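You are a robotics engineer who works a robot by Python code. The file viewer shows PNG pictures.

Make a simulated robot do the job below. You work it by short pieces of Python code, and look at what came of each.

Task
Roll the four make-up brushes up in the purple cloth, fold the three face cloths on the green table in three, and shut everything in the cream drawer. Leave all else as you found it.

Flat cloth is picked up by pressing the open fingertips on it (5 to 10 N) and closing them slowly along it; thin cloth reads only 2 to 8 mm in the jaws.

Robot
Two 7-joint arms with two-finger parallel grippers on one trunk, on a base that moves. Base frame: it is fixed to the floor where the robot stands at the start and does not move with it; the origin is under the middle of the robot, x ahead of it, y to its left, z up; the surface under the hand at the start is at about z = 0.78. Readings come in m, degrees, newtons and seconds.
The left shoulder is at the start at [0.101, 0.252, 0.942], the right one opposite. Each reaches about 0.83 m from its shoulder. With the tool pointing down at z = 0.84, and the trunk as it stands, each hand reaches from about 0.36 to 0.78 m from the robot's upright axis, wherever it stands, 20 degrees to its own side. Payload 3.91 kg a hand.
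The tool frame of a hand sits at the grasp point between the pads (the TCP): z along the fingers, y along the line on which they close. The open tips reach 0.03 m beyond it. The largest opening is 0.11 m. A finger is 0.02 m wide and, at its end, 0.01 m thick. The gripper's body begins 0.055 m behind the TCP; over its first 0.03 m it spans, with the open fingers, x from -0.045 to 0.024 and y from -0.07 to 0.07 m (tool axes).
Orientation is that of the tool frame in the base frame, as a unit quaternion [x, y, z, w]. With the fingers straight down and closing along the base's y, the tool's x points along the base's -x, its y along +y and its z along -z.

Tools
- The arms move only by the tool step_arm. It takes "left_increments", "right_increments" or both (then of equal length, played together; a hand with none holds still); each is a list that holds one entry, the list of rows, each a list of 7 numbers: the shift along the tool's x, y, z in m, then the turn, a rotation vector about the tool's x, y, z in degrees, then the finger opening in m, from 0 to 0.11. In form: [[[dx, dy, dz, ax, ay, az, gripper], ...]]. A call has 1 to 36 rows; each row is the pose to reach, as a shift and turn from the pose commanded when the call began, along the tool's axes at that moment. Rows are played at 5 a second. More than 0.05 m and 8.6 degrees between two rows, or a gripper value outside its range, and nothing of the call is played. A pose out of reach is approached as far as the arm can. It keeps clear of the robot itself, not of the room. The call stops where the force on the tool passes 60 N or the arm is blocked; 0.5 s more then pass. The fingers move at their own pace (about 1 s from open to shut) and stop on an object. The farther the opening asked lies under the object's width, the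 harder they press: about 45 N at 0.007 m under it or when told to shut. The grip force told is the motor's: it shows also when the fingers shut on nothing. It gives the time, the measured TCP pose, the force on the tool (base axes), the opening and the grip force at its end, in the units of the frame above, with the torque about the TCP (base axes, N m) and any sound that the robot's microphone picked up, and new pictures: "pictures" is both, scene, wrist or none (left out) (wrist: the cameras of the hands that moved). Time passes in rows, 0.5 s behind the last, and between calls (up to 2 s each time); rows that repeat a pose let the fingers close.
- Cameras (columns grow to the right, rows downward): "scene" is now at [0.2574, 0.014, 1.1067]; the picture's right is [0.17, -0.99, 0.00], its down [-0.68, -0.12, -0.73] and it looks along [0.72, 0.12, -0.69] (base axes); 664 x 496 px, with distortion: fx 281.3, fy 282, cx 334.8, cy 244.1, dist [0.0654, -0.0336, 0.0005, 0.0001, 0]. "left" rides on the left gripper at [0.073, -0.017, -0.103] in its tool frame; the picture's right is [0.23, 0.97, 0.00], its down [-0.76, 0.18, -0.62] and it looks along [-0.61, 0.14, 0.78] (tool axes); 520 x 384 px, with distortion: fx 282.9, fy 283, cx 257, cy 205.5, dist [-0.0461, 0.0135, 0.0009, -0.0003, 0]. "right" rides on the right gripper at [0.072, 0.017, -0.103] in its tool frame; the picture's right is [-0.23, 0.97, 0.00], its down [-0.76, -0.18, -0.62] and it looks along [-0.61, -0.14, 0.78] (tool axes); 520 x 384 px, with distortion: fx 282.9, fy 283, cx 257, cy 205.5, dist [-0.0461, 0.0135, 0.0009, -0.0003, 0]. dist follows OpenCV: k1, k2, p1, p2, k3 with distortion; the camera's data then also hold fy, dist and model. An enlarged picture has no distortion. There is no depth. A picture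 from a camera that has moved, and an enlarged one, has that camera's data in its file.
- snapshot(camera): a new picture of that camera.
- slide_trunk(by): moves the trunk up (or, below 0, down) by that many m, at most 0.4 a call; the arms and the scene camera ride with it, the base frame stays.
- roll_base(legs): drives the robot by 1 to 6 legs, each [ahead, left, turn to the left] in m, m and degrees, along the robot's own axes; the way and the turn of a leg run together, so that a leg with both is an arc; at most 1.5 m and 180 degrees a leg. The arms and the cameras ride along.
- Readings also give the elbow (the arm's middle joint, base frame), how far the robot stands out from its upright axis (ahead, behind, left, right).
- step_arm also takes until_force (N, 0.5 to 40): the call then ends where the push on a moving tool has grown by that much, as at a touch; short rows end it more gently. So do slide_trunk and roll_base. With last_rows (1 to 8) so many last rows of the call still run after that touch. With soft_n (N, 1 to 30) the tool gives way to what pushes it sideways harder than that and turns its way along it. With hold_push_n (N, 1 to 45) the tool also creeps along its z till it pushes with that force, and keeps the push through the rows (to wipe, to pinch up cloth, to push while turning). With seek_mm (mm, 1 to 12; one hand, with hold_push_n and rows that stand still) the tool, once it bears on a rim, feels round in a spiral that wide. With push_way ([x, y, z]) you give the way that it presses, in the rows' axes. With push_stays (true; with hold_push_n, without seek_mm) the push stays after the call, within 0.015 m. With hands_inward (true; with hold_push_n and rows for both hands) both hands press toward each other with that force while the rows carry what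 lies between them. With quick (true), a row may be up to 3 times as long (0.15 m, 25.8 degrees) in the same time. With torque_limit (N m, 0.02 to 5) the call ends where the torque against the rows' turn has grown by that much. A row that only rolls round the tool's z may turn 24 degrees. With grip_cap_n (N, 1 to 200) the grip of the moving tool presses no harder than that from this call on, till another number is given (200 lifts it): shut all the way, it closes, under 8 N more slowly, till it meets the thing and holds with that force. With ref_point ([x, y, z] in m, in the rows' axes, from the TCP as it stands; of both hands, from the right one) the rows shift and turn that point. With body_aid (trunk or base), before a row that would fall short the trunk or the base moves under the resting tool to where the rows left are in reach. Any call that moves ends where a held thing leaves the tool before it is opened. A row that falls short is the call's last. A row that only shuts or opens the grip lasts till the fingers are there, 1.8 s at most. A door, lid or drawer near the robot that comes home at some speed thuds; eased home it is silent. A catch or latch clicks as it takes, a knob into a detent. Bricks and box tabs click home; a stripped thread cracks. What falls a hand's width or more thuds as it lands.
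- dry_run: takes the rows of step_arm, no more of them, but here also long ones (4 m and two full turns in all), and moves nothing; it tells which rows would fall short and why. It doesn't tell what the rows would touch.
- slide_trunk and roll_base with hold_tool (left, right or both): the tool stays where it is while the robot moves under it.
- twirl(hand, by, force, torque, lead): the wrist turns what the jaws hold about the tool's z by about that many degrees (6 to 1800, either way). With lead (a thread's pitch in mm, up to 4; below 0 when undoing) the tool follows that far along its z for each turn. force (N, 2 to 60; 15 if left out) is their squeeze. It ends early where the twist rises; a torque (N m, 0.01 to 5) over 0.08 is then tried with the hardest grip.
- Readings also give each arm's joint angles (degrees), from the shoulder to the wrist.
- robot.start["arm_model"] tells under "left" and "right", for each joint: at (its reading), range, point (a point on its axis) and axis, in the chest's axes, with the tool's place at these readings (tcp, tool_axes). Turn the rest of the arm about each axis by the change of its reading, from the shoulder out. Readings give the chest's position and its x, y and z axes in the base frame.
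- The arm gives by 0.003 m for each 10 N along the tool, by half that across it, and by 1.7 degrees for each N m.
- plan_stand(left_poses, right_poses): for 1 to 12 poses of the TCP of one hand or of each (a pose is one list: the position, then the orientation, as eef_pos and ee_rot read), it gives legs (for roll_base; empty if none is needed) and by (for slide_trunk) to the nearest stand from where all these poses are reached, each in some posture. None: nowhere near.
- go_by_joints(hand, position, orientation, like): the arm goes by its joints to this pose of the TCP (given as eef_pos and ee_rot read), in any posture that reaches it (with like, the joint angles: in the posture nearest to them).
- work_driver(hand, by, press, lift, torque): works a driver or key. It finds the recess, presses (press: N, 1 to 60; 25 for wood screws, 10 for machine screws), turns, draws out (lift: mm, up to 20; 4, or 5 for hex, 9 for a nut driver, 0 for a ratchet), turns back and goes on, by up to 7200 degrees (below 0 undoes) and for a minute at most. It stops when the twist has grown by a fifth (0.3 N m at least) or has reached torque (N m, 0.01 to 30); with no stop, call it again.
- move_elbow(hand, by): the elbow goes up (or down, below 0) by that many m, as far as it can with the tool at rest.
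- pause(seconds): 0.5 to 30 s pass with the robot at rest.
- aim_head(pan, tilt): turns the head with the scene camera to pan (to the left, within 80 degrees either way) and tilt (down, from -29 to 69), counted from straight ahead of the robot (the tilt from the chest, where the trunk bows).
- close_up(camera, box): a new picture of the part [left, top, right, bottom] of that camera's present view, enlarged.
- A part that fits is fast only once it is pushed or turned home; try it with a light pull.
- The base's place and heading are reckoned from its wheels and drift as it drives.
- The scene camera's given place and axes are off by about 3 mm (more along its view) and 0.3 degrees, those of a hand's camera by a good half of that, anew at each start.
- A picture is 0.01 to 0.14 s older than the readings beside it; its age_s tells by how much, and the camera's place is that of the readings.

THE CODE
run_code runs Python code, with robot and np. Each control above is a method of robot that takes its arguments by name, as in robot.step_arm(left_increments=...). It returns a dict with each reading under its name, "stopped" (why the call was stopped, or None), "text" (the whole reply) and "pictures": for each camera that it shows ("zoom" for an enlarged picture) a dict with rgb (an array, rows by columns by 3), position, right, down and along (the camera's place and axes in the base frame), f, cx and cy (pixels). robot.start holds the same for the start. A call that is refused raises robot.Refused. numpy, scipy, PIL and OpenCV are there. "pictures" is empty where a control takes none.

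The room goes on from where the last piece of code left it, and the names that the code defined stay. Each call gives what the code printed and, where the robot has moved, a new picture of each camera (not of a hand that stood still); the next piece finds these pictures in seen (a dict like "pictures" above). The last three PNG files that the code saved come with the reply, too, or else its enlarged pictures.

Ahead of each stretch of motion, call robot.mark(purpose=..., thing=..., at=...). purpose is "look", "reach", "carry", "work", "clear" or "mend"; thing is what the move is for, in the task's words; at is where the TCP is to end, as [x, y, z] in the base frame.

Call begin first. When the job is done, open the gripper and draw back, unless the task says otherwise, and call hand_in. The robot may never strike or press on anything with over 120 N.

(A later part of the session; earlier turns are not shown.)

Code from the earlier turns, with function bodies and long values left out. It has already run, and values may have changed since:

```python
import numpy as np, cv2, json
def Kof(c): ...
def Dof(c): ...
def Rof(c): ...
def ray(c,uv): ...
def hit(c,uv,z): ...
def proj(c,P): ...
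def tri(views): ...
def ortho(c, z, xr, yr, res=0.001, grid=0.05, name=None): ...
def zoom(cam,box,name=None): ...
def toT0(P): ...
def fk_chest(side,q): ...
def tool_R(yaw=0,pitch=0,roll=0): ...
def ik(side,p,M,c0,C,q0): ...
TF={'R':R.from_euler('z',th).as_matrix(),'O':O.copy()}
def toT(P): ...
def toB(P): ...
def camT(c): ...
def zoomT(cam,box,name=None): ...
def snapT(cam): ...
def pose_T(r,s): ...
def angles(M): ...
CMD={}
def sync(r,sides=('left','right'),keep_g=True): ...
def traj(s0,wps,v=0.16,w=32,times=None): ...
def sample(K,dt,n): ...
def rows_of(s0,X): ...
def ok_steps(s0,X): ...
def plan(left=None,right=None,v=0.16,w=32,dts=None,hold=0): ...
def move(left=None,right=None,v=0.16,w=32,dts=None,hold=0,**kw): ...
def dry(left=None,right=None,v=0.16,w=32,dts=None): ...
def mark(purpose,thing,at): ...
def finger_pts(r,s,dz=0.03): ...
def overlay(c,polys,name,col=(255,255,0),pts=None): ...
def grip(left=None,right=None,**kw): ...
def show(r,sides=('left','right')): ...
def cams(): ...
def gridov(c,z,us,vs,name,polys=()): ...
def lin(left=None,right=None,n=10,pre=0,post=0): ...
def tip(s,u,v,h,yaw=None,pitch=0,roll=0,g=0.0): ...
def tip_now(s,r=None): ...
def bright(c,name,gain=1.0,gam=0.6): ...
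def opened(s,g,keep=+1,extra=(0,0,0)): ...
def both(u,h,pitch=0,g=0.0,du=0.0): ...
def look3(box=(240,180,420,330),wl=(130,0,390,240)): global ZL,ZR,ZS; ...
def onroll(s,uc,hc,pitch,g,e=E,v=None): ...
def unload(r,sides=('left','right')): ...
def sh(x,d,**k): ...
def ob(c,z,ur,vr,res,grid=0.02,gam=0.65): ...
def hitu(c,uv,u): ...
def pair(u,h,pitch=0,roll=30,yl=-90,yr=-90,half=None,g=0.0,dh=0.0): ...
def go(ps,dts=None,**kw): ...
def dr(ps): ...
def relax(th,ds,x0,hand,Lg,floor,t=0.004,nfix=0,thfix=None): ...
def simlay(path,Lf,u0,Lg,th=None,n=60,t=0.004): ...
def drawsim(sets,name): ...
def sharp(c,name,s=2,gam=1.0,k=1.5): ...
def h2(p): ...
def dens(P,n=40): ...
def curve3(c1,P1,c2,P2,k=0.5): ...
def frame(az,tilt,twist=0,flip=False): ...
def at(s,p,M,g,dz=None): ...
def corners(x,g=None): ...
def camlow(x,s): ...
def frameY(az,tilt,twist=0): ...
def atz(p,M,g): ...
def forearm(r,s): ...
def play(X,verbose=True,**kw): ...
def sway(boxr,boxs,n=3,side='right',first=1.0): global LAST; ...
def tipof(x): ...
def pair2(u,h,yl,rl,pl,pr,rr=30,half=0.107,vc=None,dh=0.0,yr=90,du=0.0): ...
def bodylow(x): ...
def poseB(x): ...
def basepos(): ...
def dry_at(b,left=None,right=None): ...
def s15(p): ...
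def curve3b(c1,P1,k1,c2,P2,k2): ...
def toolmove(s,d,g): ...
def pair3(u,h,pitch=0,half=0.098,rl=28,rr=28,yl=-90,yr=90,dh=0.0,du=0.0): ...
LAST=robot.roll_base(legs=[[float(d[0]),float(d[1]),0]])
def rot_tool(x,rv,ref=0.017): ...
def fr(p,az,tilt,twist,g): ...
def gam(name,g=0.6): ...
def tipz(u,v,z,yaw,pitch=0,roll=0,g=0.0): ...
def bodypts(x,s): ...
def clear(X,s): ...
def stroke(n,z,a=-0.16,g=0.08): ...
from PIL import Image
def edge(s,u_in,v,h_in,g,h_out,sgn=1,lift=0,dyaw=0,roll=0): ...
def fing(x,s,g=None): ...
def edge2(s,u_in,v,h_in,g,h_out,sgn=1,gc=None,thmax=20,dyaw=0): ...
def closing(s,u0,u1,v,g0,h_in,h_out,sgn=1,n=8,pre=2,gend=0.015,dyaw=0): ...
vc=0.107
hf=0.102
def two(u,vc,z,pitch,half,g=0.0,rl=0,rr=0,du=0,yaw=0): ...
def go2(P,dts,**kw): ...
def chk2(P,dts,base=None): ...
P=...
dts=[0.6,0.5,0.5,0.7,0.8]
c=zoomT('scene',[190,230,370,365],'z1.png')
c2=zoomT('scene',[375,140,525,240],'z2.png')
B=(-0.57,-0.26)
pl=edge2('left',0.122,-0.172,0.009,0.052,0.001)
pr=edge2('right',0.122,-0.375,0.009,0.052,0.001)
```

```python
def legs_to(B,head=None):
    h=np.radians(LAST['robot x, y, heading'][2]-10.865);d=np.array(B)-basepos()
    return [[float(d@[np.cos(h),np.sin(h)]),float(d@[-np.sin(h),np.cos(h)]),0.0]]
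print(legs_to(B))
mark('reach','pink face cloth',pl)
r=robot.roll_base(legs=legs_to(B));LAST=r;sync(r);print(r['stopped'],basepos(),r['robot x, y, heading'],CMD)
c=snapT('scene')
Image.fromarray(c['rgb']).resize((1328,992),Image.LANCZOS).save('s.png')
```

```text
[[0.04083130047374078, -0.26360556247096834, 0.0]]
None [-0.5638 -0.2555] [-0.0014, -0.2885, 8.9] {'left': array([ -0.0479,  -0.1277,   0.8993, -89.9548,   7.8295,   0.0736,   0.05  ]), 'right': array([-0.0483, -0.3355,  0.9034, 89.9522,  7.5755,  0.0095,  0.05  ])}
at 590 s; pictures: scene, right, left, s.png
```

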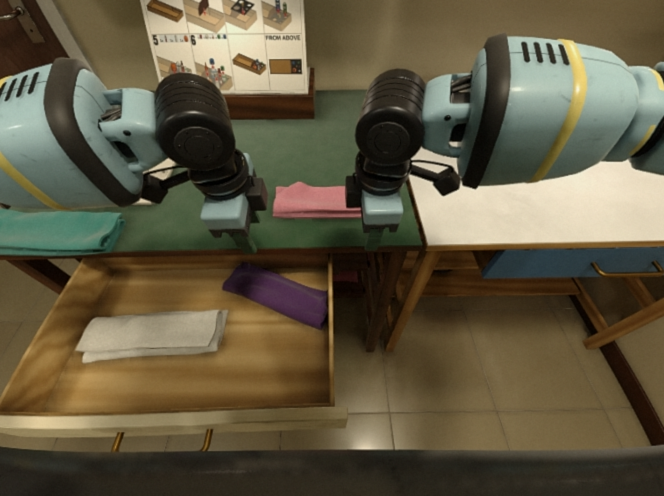

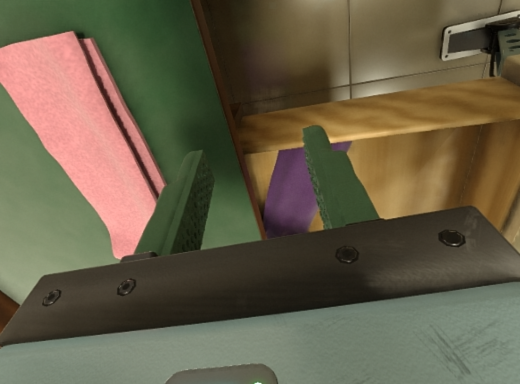

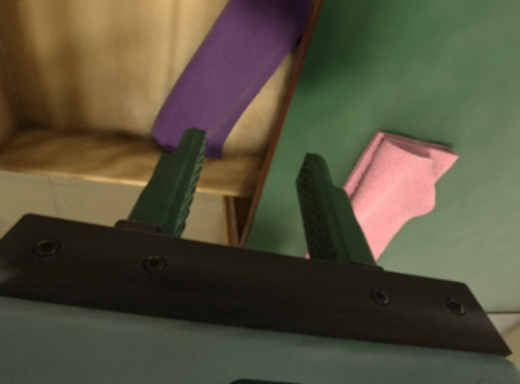

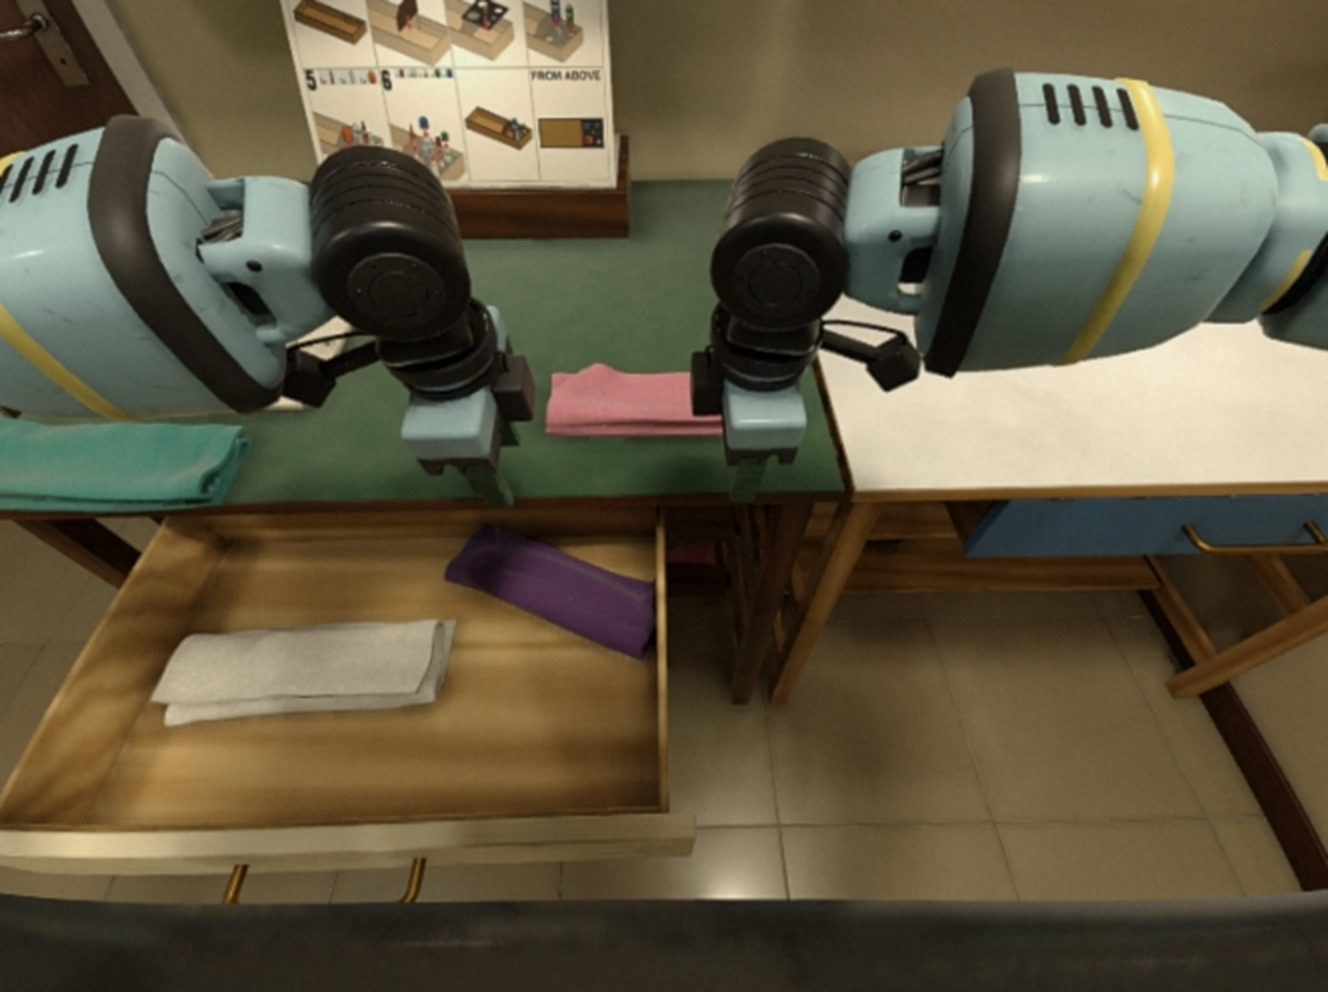

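```python
H=lambda cc,P,z: hit(cc,np.array(P,float),z).round(3).tolist()
print('table edge',H(c,np.array([[20,510],[300,504],[600,496],[846,489]])/2-0.25,0.78))
print('white',H(c,np.array([[166,724],[437,701],[455,620],[151,703]])/2-0.25,0.652))
print('right wall inner top',H(c,np.array([[657,520],[662,808]])/2-0.25,0.745),'front top inner',H(c,np.array([[20,831],[690,815]])/2-0.25,0.755))
cl=zoomT('left',[310,105,490,240],'z1.png');cr=zoomT('right',[0,10,260,205],'z2.png');c3=zoomT('scene',[255,165,365,235],'z3.png')
```

```text
table edge [[0.0, 0.375, 0.78], [-0.001, 0.101, 0.78], [-0.001, -0.201, 0.78], [0.0, -0.459, 0.78]]
white [[-0.173, 0.231, 0.652], [-0.162, -0.03, 0.652], [-0.073, -0.03, 0.652], [-0.151, 0.256, 0.652]]
right wall inner top [[-0.009, -0.26, 0.745], [-0.28, -0.26, 0.745]] front top inner [[-0.282, 0.22, 0.755], [-0.287, -0.281, 0.755]]
at 590 s; pictures: z1.png, z2.png, z3.png
```

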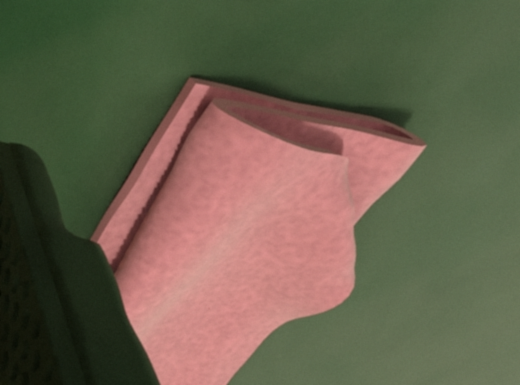

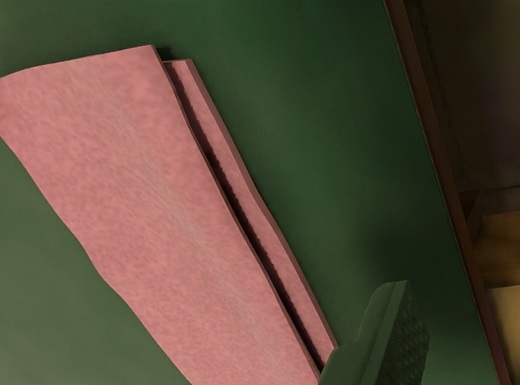

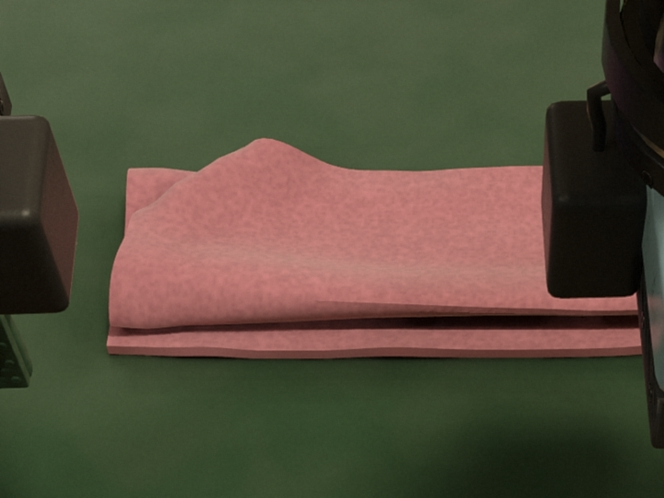

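```python
print('L bottom',H(cl,[[190,78],[140,160],[92,238]],0.783),'nose',H(cl,[[213,101],[170,170],[118,270]],0.791),'far',H(cl,[[425,146],[343,155]],0.788))
print('R bottom',H(cr,[[190,60],[255,185],[333,345]],0.7875),'nose',H(cr,[[154,46],[230,205],[322,372]],0.795))
hl=sh(edge2('left',0.122,-0.178,0.009,0.054,0.0005),[0,0,0.022]);hr=sh(edge2('right',0.122,-0.376,0.009,0.054,0.0005),[0,0,0.022])
WL=[sh(hl,[-0.04,0.01,0.035]),hl];WR=[sh(hr,[-0.04,0.01,0.035]),hr]
dry(left=WL,right=WR)
mark('reach','pink face cloth',hl)
r=move(left=WL,right=WR,pictures='wrist')
cl=zoomT('left',[160,70,400,250],'z1.png');cr=zoomT('right',[120,70,360,250],'z2.png')
```

```text
L bottom [[0.08, -0.132, 0.783], [0.077, -0.162, 0.783], [0.074, -0.196, 0.783]] nose [[0.085, -0.135, 0.791], [0.084, -0.16, 0.791], [0.085, -0.203, 0.791]] far [[0.176, -0.138, 0.788], [0.147, -0.147, 0.788]]
R bottom [[0.074, -0.407, 0.788], [0.074, -0.36, 0.788], [0.077, -0.276, 0.788]] nose [[0.08, -0.414, 0.795], [0.085, -0.356, 0.795], [0.086, -0.265, 0.795]]
8 rows; every row is in reach
left p [ 0.0902 -0.1779  0.8366] ang [-90.    8.9   0.2] F [-0.4  0.2  0.2] gap 0.0532 gf 0.0 q [115  15 -92  63  79 -80 -38]
right p [ 0.0901 -0.3763  0.841 ] ang [90.   8.9 -0.1] F [-0.   0.4 -0.4] gap 0.053 gf 0.1 q [ 120   14 -101   62   88  -74  -43]
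  t 592.0 stopped:  ['stops so far: 1']
at 592 s; pictures: scene, right, left, z1.png, z2.png
```

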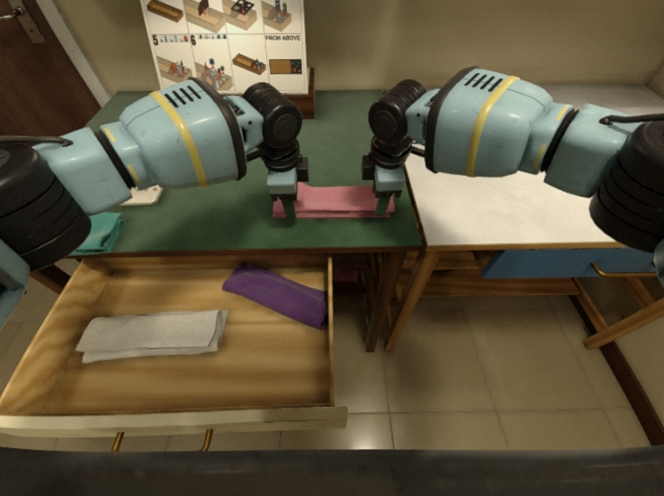

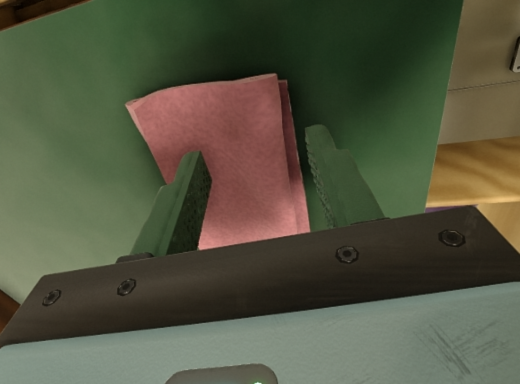

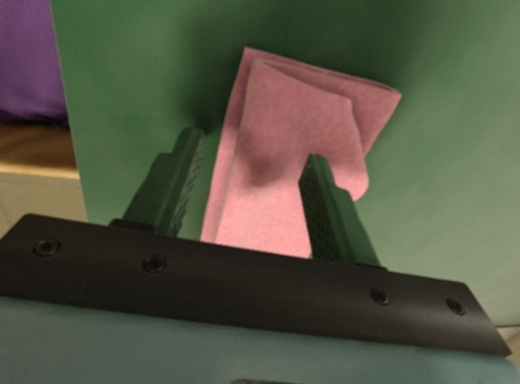

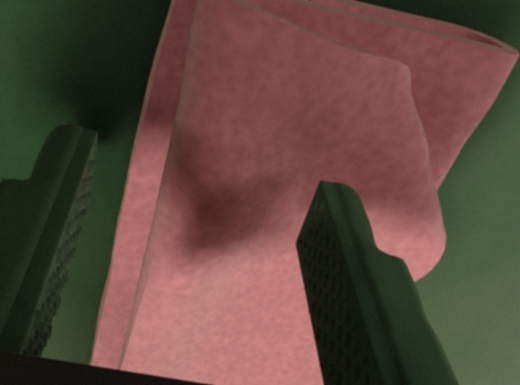

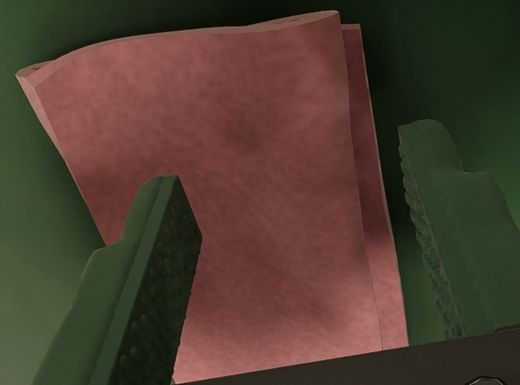

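```python
print('L',H(cl,[[150,80],[125,180],[100,320]],0.784),'R',H(cr,[[370,100],[387,200],[405,330]],0.7885))
tl=sh(edge2('left',0.119,-0.178,0.009,0.054,0.0005),[0,0,-0.0015]);tr=sh(edge2('right',0.119,-0.376,0.009,0.054,0.0005),[0,0,-0.0015])
r=play(lin(left=tl,right=tr,n=6,post=2),until_force=4,pictures='wrist')
def rep(r):
    for s in ('left','right'):
        p,M=pose_T(r,s);x=np.r_[p,angles(M),r[s+'_finger_gap']];print(s,fing(x,s).tolist(),r.get(s+'_wrist_torque'))
rep(r)
cl=zoomT('left',[160,70,400,250],'z1.png');cr=zoomT('right',[120,70,360,250],'z2.png')
```

```text
L [[0.078, -0.161, 0.784], [0.076, -0.191, 0.784], [0.075, -0.245, 0.784]] R [[0.075, -0.389, 0.788], [0.075, -0.358, 0.788], [0.076, -0.306, 0.788]]
left p [ 0.0878 -0.1779  0.8146] ang [-90.    9.1   0.1] F [ 0.9 -0.2  2. ] gap 0.0534 gf 0.7 q [114  15 -93  64  79 -77 -38]
right p [ 0.0877 -0.3754  0.8194] ang [90.   9.2 -0.1] F [1.3 0.  2.3] gap 0.0533 gf 0.7 q [ 118   14 -101   62   86  -72  -42]
  t 593.7 stopped:  ['stops so far: 1']
left [[0.0563, -0.1779, -0.0018], [0.0662, -0.1779, -0.0003], [0.1189, -0.1779, 0.0082], [0.1288, -0.1779, 0.0098]] [0.08, -0.13, 0.02]
right [[0.0563, -0.3755, -0.0016], [0.0662, -0.3755, 0.0], [0.1188, -0.3755, 0.0085], [0.1286, -0.3755, 0.0101]] [-0.03, -0.08, -0.03]
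at 594 s; pictures: scene, right, left, z1.png, z2.png
```

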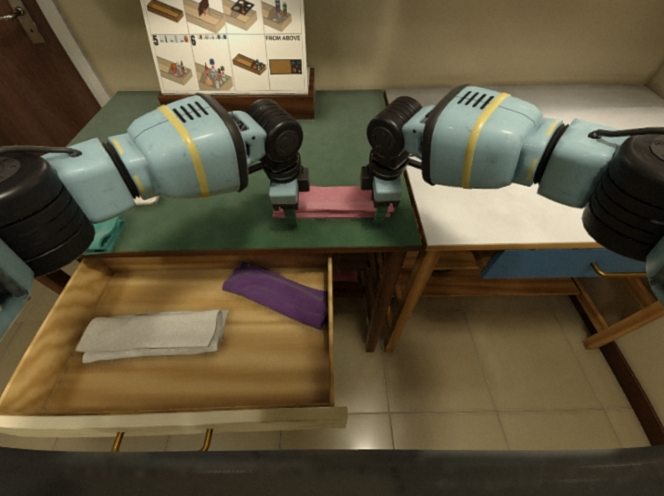

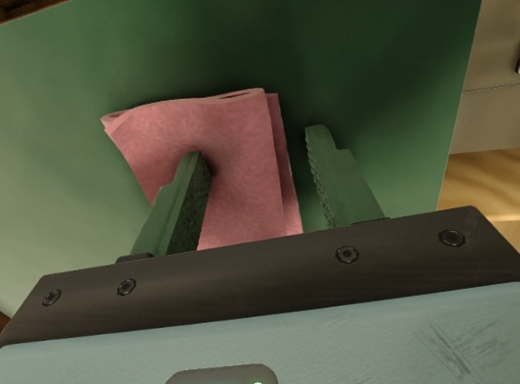

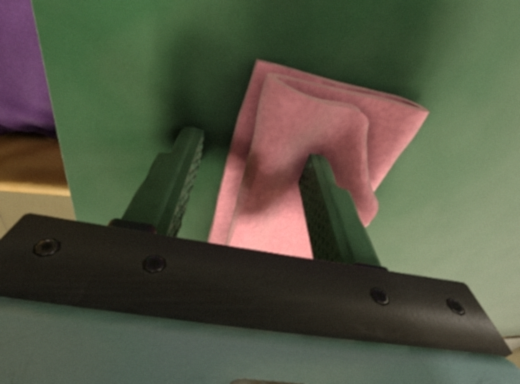

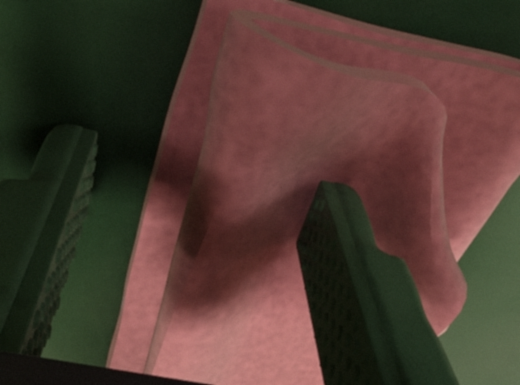

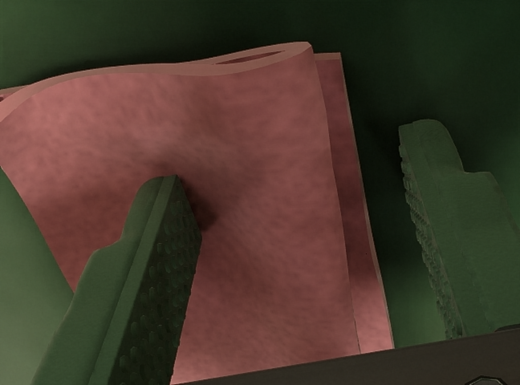

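```python
tl=edge2('left',0.119,-0.178,0.0073,0.054,-0.0032);tr=edge2('right',0.119,-0.376,0.0073,0.054,-0.0032)
r=play(lin(left=tl,right=tr,n=2,post=2),until_force=4)
rep(r)
```

```text
left p [ 0.087  -0.1781  0.8152] ang [-90.1  10.6   0.3] F [-1.   0.1  1.8] gap 0.0532 gf 0.4 q [114  16 -94  65  78 -76 -36]
right p [ 0.087  -0.3755  0.82  ] ang [89.9 10.7 -0.2] F [-0.9  0.3  1.9] gap 0.0532 gf 0.3 q [ 118   14 -102   64   85  -71  -40]
  t 594.9 stopped: stopped in row 4 (left hand): the force on the tool changed by as much as was asked; the commanded pose now li ['stops so far: 1']
left [[0.0565, -0.1778, -0.002], [0.0663, -0.1779, -0.0002], [0.1186, -0.178, 0.0096], [0.1285, -0.178, 0.0115]] [0.06, 0.01, 0.03]
right [[0.0567, -0.3756, -0.0018], [0.0665, -0.3756, 0.0001], [0.1188, -0.3757, 0.01], [0.1286, -0.3757, 0.0118]] [-0.04, -0.03, -0.03]
at 595 s; pictures: scene
```

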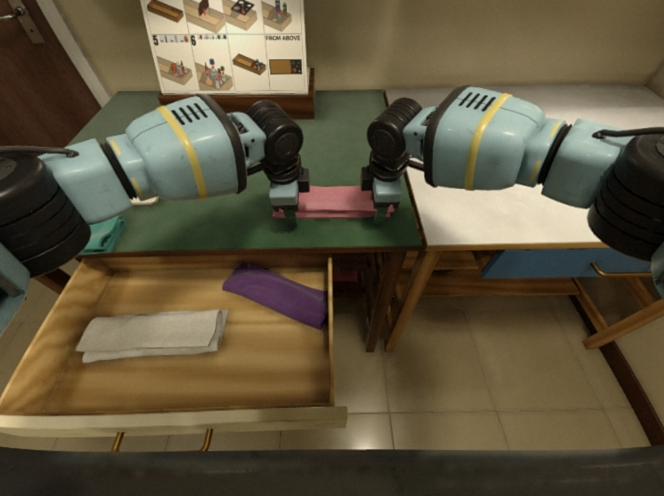

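```python
def closing2(s,u0,u1,v,g0,h_in=0.008,h_out=-0.002,sgn=1,n=8,pre=2,gend=0.015,dyaw=0):
    E=lambda u,g: edge(s,u,v,h_in,g,h_out,sgn,dyaw=dyaw)
    X=[E(u0,g0)]*pre+[E(u0+(u1-u0)*(i+1)/n,g0+(gend-g0)*(i+1)/n) for i in range(n)]
    for gc in (0.008,0,0):
        x=E(u1,gend);x[6]=gc;X.append(x)
    return np.array(X)
sync(r)
X={'left':closing2('left',0.119,0.119,-0.178,0.054,0.0078,-0.0022),'right':closing2('right',0.119,0.119,-0.376,0.054,0.008,-0.002)}
r=play(X,hold_push_n=4,pictures='wrist')
unload(r);rep(r)
cl=zoomT('left',[160,40,400,220],'z1.png');cr=zoomT('right',[120,50,360,230],'z2.png')
```

```text
left p [ 0.1005 -0.1783  0.8129] ang [-90.1  23.8  -0.3] F [-1.5  0.4  3.6] gap 0.0088 gf 20.2 q [113  19 -96  74  64 -68 -26]
right p [ 0.1003 -0.3754  0.8202] ang [89.9 24.   0.1] F [-0.2  0.4  5.5] gap 0.0116 gf 17.0 q [ 119   18 -104   73   71  -62  -29]
  t 599.0 stopped:  ['stops so far: 1']
left [[0.0995, -0.1785, -0.0014], [0.1086, -0.1785, 0.0027], [0.1167, -0.1785, 0.0062], [0.1258, -0.1785, 0.0102]] [0.0, 0.02, 0.01]
right [[0.0981, -0.3753, 0.0009], [0.1072, -0.3754, 0.0049], [0.1178, -0.3754, 0.0097], [0.1269, -0.3754, 0.0137]] [-0.06, -0.06, -0.03]
at 599 s; pictures: scene, right, left, z1.png, z2.png
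```

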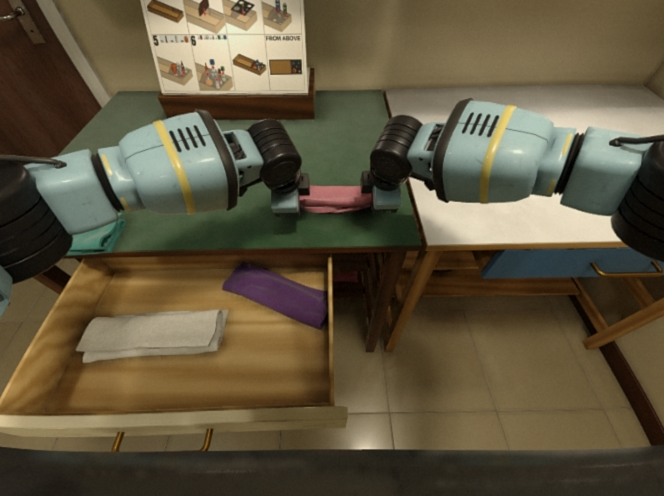

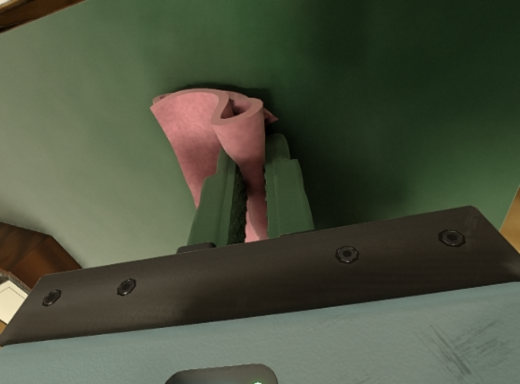

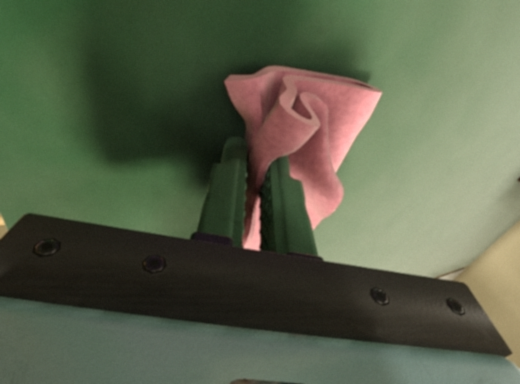

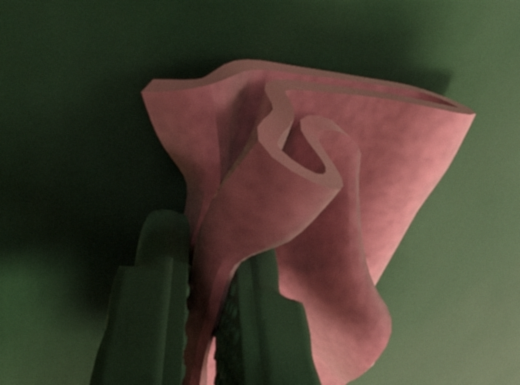

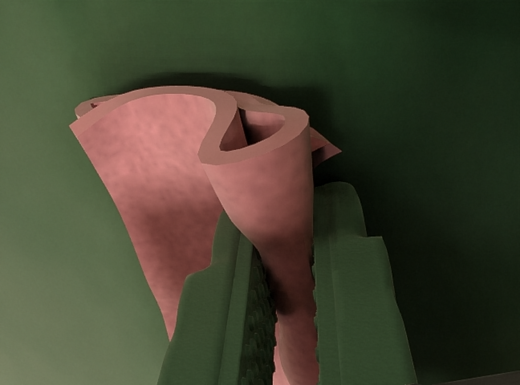

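```python
vp=-0.277;hp=0.0985
P=[two(0.114,vp,0.815,22,hp),two(0.112,vp,0.845,18,hp)]
mark('carry','pink face cloth',P[-1][0])
r=go2(P,[0.6,0.5],pictures='both')
cl=zoomT('left',[160,20,400,200],'z1.png');cr=zoomT('right',[120,20,360,200],'z2.png');c3=zoomT('scene',[255,140,415,260],'z3.png')
```

```text
left p [ 0.1024 -0.1781  0.874 ] ang [-90.1  18.3  -0.3] F [-0.2 -0.4 -0.3] gap 0.0087 gf 18.7 q [118  18 -91  71  73 -77 -33]
right p [ 0.1025 -0.376   0.8785] ang [90.  18.   0.3] F [-0.   0.5 -0.5] gap 0.0112 gf 17.3 q [123  17 -99  69  81 -72 -37]
  t 600.9 stopped:  ['stops so far: 1']
at 602 s; pictures: scene, right, left, z1.png, z2.png, z3.png
```

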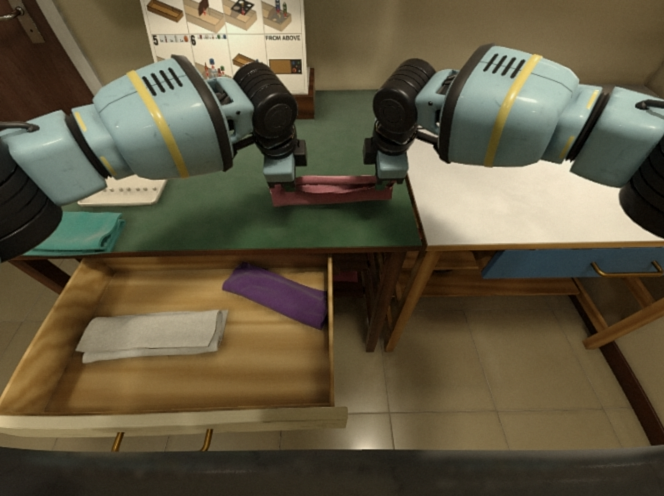

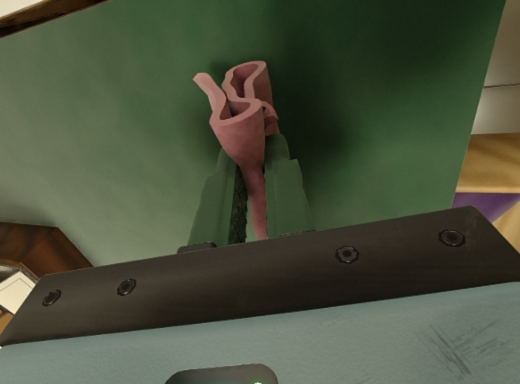

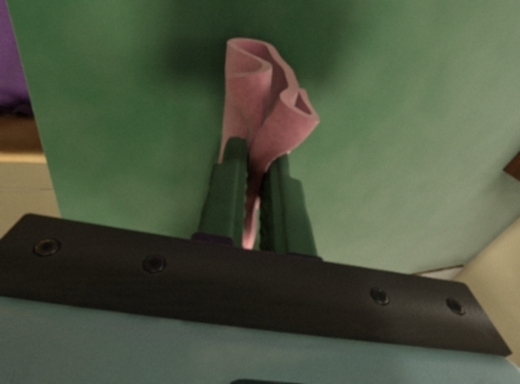

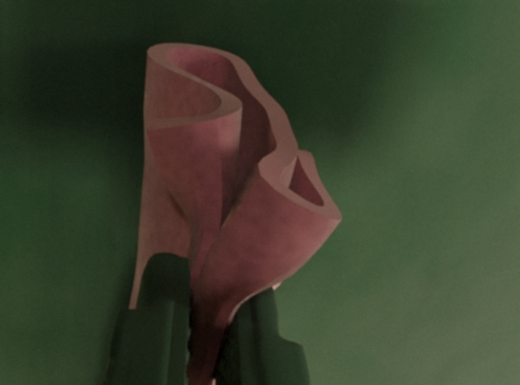

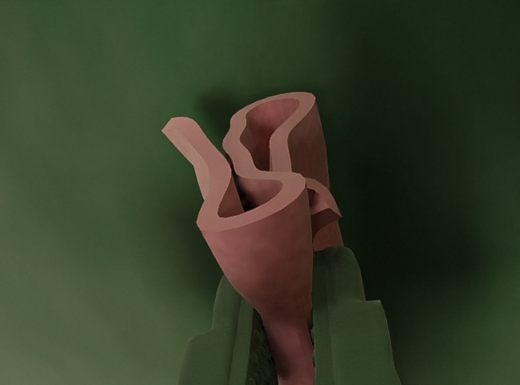

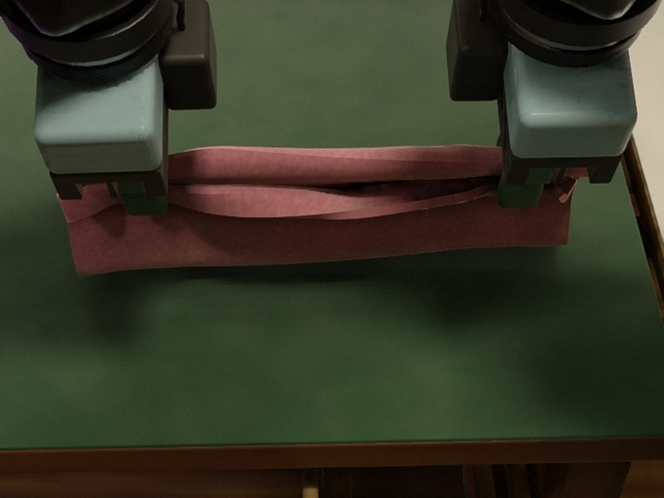

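```python
vq=-0.095
P1=[two(0.04,-0.25,0.875,8,hp),two(-0.12,-0.15,0.87,-10,hp),two(-0.225,vq,0.80,-22,hp,rr=-3),two(-0.252,vq,0.735,-26,hp,rr=-4)]
d1=[0.7,1.1,0.9,0.7]
P2=[two(-0.25,vq,0.705,-26,hp,rr=-4),two(-0.232,vq,0.688,-24,hp,rr=-4),two(-0.212,vq,0.671,-22,hp,rr=-4),two(-0.2,vq,0.66,-20,hp,rr=-4)]
d2=[0.5,0.4,0.4,0.5]
chk2(P1+P2,d1+d2)
for p in P1+P2: print(clear([p[0]],'left'),clear([p[1]],'right'))
```

```text
{'table': 0.067, 'front': 0.015, 'wallR': 0.128, 'wallL': 0.163, 'back': 0.11, 'lowbody': 0.716} {'table': 0.072, 'front': 0.015, 'wallR': 0.036, 'wallL': 0.4, 'back': 0.123, 'lowbody': 0.717}
26 rows; every row is in reach
{'table': 0.093, 'front': 0.304, 'wallR': 0.155, 'wallL': 0.399, 'back': 0.127, 'lowbody': 0.949} {'table': 0.097, 'front': 0.307, 'wallR': 0.148, 'wallL': 0.6, 'back': 0.148, 'lowbody': 0.954}
{'table': 0.137, 'front': 0.186, 'wallR': 0.225, 'wallL': 0.324, 'back': 0.19, 'lowbody': 0.942} {'table': 0.14, 'front': 0.189, 'wallR': 0.126, 'wallL': 0.504, 'back': 0.193, 'lowbody': 0.946}
{'table': 0.143, 'front': 0.063, 'wallR': 0.235, 'wallL': 0.23, 'back': 0.195, 'lowbody': 0.853} {'table': 0.144, 'front': 0.066, 'wallR': 0.072, 'wallL': 0.42, 'back': 0.196, 'lowbody': 0.855}
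{'table': 0.133, 'front': 0.015, 'wallR': 0.213, 'wallL': 0.187, 'back': 0.184, 'lowbody': 0.781} {'table': 0.133, 'front': 0.015, 'wallR': 0.047, 'wallL': 0.407, 'back': 0.184, 'lowbody': 0.782}
{'table': 0.122, 'front': 0.017, 'wallR': 0.211, 'wallL': 0.174, 'back': 0.17, 'lowbody': 0.751} {'table': 0.122, 'front': 0.017, 'wallR': 0.039, 'wallL': 0.405, 'back': 0.17, 'lowbody': 0.752}
{'table': 0.106, 'front': 0.035, 'wallR': 0.211, 'wallL': 0.169, 'back': 0.152, 'lowbody': 0.737} {'table': 0.106, 'front': 0.035, 'wallR': 0.038, 'wallL': 0.404, 'back': 0.152, 'lowbody': 0.738}
{'table': 0.089, 'front': 0.037, 'wallR': 0.211, 'wallL': 0.165, 'back': 0.133, 'lowbody': 0.724} {'table': 0.089, 'front': 0.037, 'wallR': 0.038, 'wallL': 0.401, 'back': 0.133, 'lowbody': 0.725}
{'table': 0.081, 'front': 0.04, 'wallR': 0.211, 'wallL': 0.163, 'back': 0.123, 'lowbody': 0.716} {'table': 0.081, 'front': 0.04, 'wallR': 0.036, 'wallL': 0.4, 'back': 0.123, 'lowbody': 0.717}
at 602 s; pictures: scene
```

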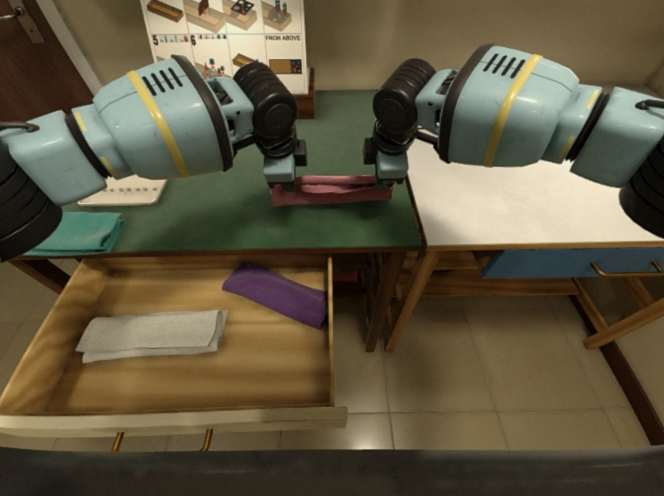

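```python
mark('carry','pink face cloth',P2[-1][0])
r=go2(P1[:3],[0.7,1.1,1.0],pictures='both')
print(forearm(r,'left'),forearm(r,'right'))
cl=zoomT('left',[160,20,400,200],'z1.png');cr=zoomT('right',[120,20,360,200],'z2.png')
```

```text
left p [-0.2145  0.0042  0.8265] ang [-90.1 -21.7  -0.4] F [ 0.  -2.   0.2] gap 0.0085 gf 17.2 q [110  62 -94 125  98 -91 -26]
right p [-0.2147 -0.1918  0.8315] ang [ 90.1 -21.8  -3. ] F [ 0.2  1.9 -0.3] gap 0.0094 gf 16.1 q [116  -1 -98  91 107 -85  -1]
  t 604.8 stopped:  ['stops so far: 1']
(array([-0.299,  0.268,  1.05 ]), array([-0.144,  0.005,  1.003]), np.float64(0.266)) (array([-0.169, -0.487,  1.055]), array([-0.144, -0.183,  1.008]), np.float64(0.269))
at 605 s; pictures: scene, right, left, z1.png, z2.png
```

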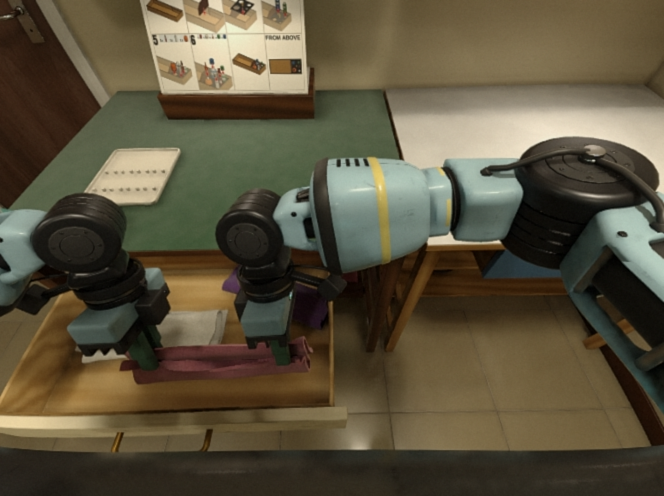

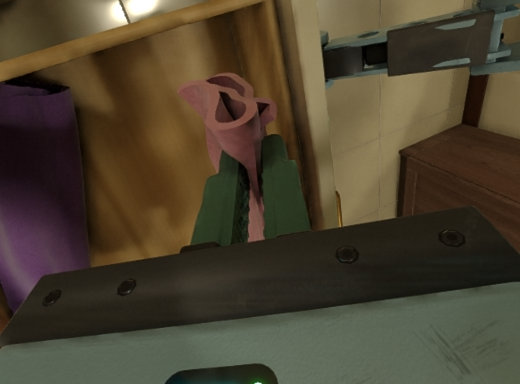

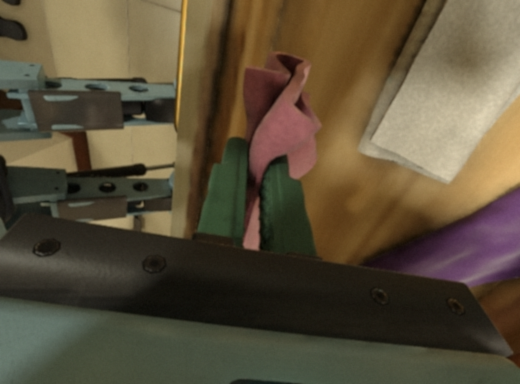

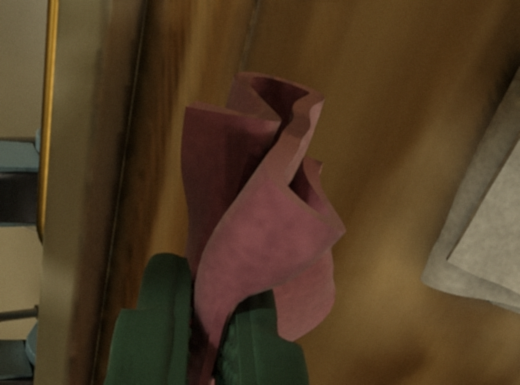

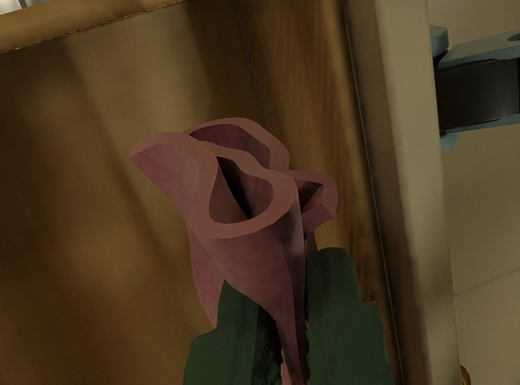

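```python
cl=zoomT('left',[225,40,365,185],'z1.png');c3=zoomT('scene',[105,320,205,395],'z2.png');c4=zoomT('scene',[240,315,340,390],'z3.png')
for n in ('z1.png','z2.png','z3.png'):
    a=np.array(Image.open(n)).astype(float)/255;Image.fromarray((np.clip(a*1.9,0,1)**0.8*255).astype(np.uint8)).resize((int(a.shape[1]*1.6),int(a.shape[0]*1.6)),Image.LANCZOS).save(n)
```

```text
at 605 s; pictures: z1.png, z2.png, z3.png
```

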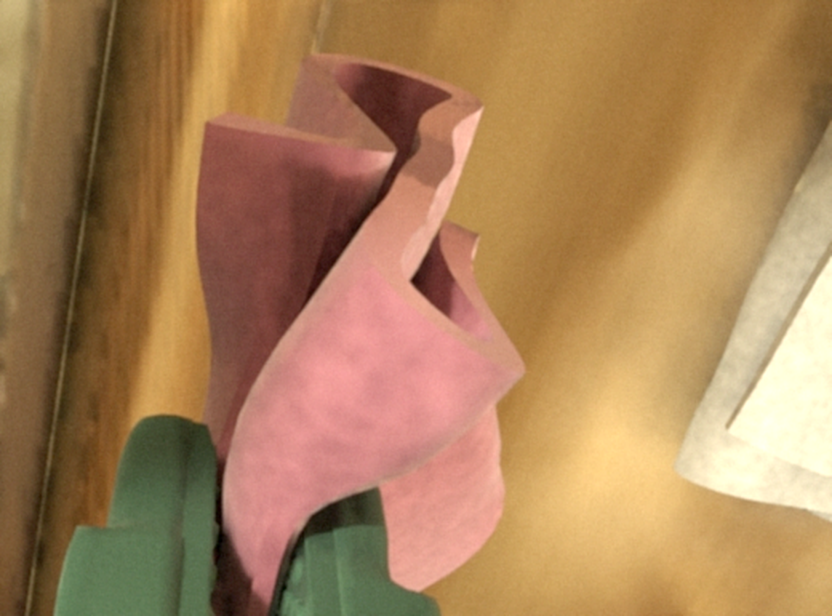

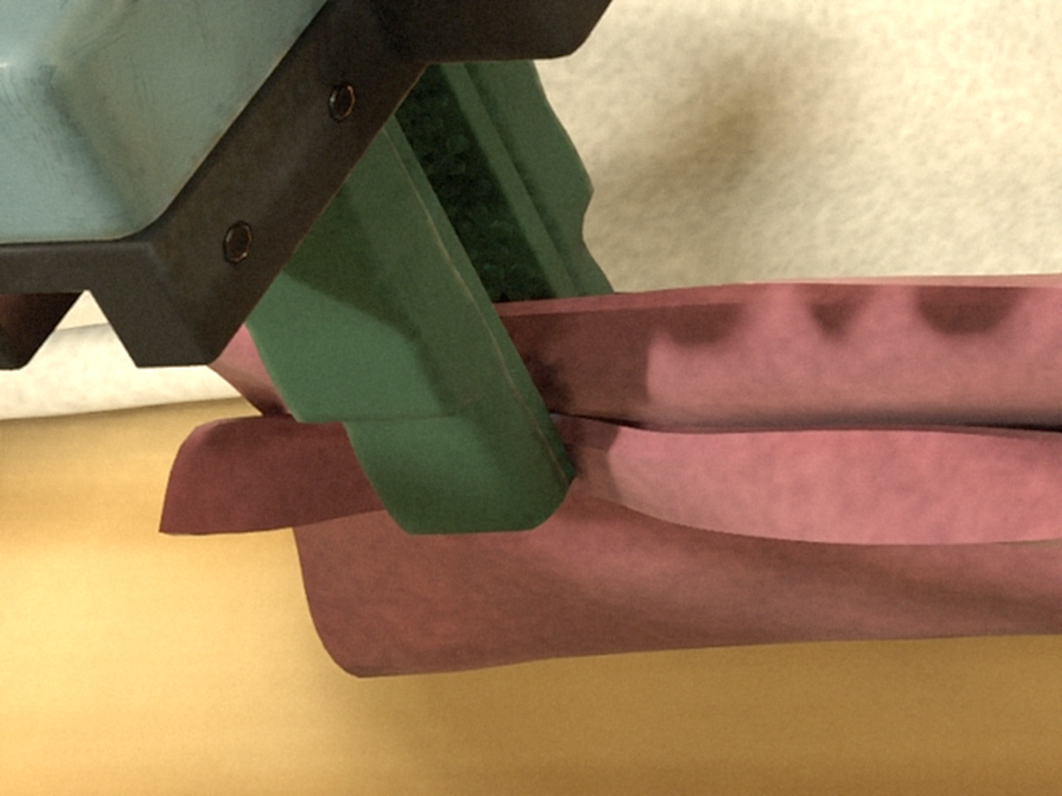

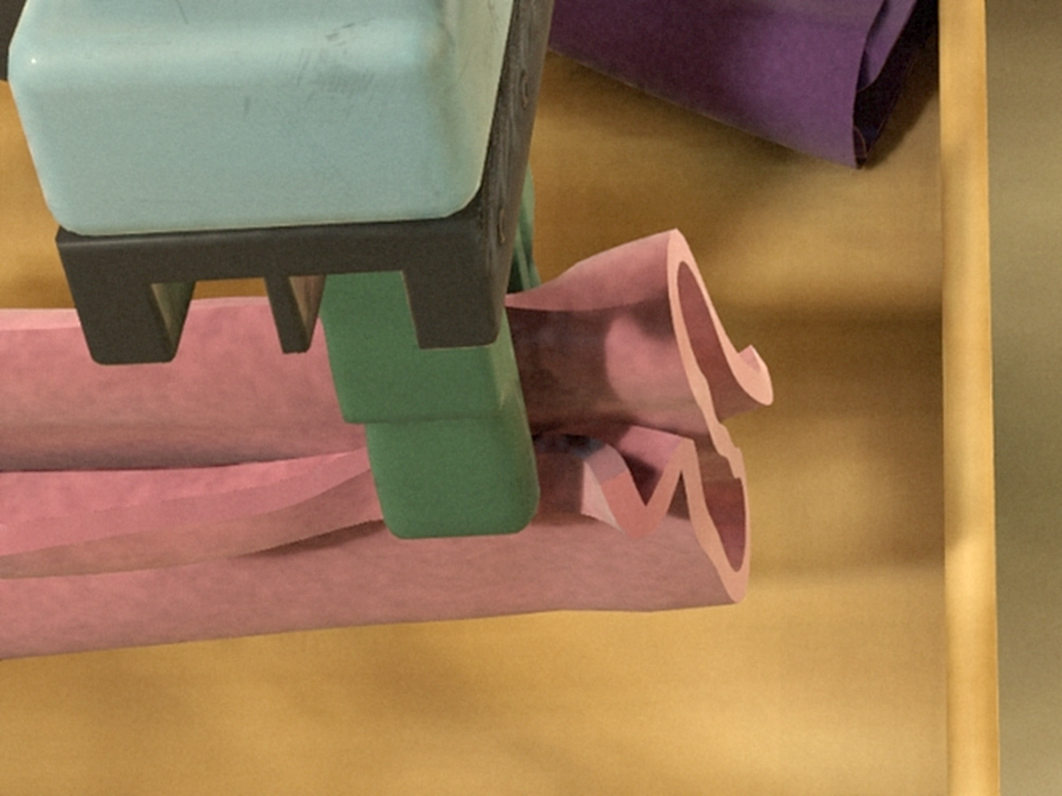

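```python
def hitv(cc,uv,v):
    d=ray(cc,np.array(uv,float))[0];o=np.array(cc['position']);return (o+d*(v-o[1])/d[1]).round(3)
for uv in [(475,235),(445,225),(522,370),(320,57),(480,105),(210,122)]:
    q=np.array(uv)/1.6
    print(uv,[hitv(cl,q,v).tolist() for v in (0.025,0.035,0.045)])
for uv in [(500,430),(505,510),(420,590)]:
    q=np.array(uv)/1.6
    print(uv,[hit(cl,q,z).round(3).tolist() for z in (0.74,0.755,0.77)])
print(tri([(cl,np.array([320,57])/1.6),(c3,np.array([355,675])/1.6)]),tri([(cl,np.array([210,122])/1.6),(c3,np.array([162,533])/1.6)]))
```

```text
(475, 235) [[-0.219, 0.025, 0.726], [-0.214, 0.035, 0.765], [-0.209, 0.045, 0.804]]
(445, 225) [[-0.225, 0.025, 0.726], [-0.218, 0.035, 0.765], [-0.212, 0.045, 0.804]]
(522, 370) [[-0.201, 0.025, 0.778], [-0.199, 0.035, 0.807], [-0.197, 0.045, 0.836]]
(320, 57) [[-0.283, 0.025, 0.622], [-0.266, 0.035, 0.681], [-0.248, 0.045, 0.74]]
(480, 105) [[-0.244, 0.025, 0.615], [-0.234, 0.035, 0.675], [-0.224, 0.045, 0.736]]
(210, 122) [[-0.273, 0.025, 0.714], [-0.258, 0.035, 0.755], [-0.242, 0.045, 0.796]]
(500, 430) [[-0.203, 0.001, 0.74], [-0.202, 0.007, 0.755], [-0.201, 0.013, 0.77]]
(505, 510) [[-0.197, -0.012, 0.74], [-0.197, -0.005, 0.755], [-0.196, 0.002, 0.77]]
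(420, 590) [[-0.206, -0.033, 0.74], [-0.205, -0.024, 0.755], [-0.204, -0.015, 0.77]]
(array([-0.2433,  0.0459,  0.7509]), array([0.0018, 0.0018])) (array([-0.237 ,  0.0461,  0.8049]), array([0.0018, 0.0018]))
at 605 s; pictures: none, as the robot has not moved
```

```python
print({s:[j['range'] for j in robot.start['arm_model'][s]['joints']] for s in ('left',)} if 'joints' in robot.start['arm_model']['left'] else robot.start['arm_model']['left'])
for pt in (-45,-55,-65):
    P=[two(-0.228,vq,0.77,pt,hp-0.0012,rr=-2)]
    chk2(P,[1.0])
```

```text
{'at': [155.34, 61.96, -91.04, 120.83, 112.59, -102.62, 61.47], 'range': [[-66.0, 170.0], [-23.0, 147.0], [-147.0, 147.0], [2.0, 144.0], [-164.0, 164.0], [-115.0, 115.0], [-172.0, 172.0]], 'point': [[0.02, 0.182, 0.0], [0.02, 0.252, 0.0], [0.0396, 0.3401, 0.0427], [0.0968, 0.5316, 0.166], [0.1304, 0.463, 0.2348], [0.1784, 0.2842, 0.3315], [0.2128, 0.2842, 0.2886]], 'axis': [[0.0, -1.0, 0.0], [-0.9088, 0.0, 0.4172], [-0.1962, -0.8826, -0.4273], [0.9019, 0.0086, -0.4318], [-0.2298, 0.856, -0.4631], [-0.684, -0.4805, -0.5488], [-0.6254, -0.001, 0.7803]], 'slides': [False, False, False, False, False, False, False], 'tcp': [0.2972, 0.2844, 0.1832], 'tool_axes': [[-0.7803, -0.0033, -0.6254], [-0.0032, 1.0, -0.0013], [0.6254, 0.001, -0.7803]]}
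{'table': 0.083, 'front': 0.046, 'wallR': 0.212, 'wallL': 0.194, 'back': 0.135, 'lowbody': 0.781} {'table': 0.085, 'front': 0.048, 'wallR': 0.053, 'wallL': 0.409, 'back': 0.137, 'lowbody': 0.784}
5 rows; every row is in reach
{'table': 0.067, 'front': 0.048, 'wallR': 0.21, 'wallL': 0.185, 'back': 0.116, 'lowbody': 0.761} {'table': 0.067, 'front': 0.05, 'wallR': 0.041, 'wallL': 0.408, 'back': 0.117, 'lowbody': 0.764}
6 rows; every row is in reach
{'table': 0.037, 'front': 0.049, 'wallR': 0.209, 'wallL': 0.177, 'back': 0.083, 'lowbody': 0.742} {'table': 0.042, 'front': 0.052, 'wallR': 0.035, 'wallL': 0.408, 'back': 0.087, 'lowbody': 0.745}
8 rows; every row is in reach
at 605 s; pictures: scene
```

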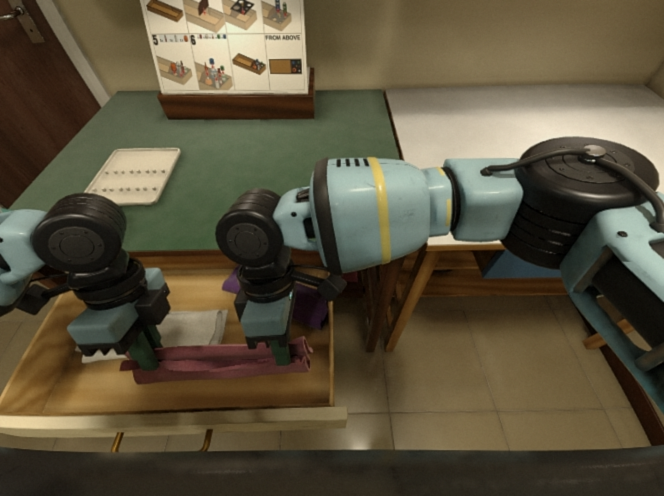

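```python
P=[two(-0.218,vq,0.785,-58,hp-0.0012,rr=-2)]
mark('mend','pink face cloth',P[-1][0])
r=go2(P,[1.0],pictures='both')
print(forearm(r,'left'),forearm(r,'right'))
def br(n,k=1.9,s=1.6):
    a=np.array(Image.open(n)).astype(float)/255;Image.fromarray((np.clip(a*k,0,1)**0.8*255).astype(np.uint8)).resize((int(a.shape[1]*s),int(a.shape[0]*s)),Image.LANCZOS).save(n)
cl=zoomT('left',[205,30,405,190],'z1.png');br('z1.png')
```

```text
left p [-0.1926  0.0033  0.8002] ang [-89.6 -57.8  -0.5] F [0.2 0.5 0.1] gap 0.0081 gf 17.1 q [ 105   46  -99   91  121 -109  -40]
right p [-0.1928 -0.1921  0.8046] ang [ 90.6 -57.6  -2.3] F [ 0.1  0.2 -0.1] gap 0.0087 gf 17.2 q [ 101   -8  -94   54  126 -106  -24]
  t 607.4 stopped:  ['stops so far: 1']
(array([-0.238,  0.204,  1.013]), array([-0.032,  0.004,  0.901]), np.float64(0.126)) (array([-0.193, -0.442,  0.978]), array([-0.032, -0.188,  0.906]), np.float64(0.13))
at 607 s; pictures: scene, right, left, z1.png
```

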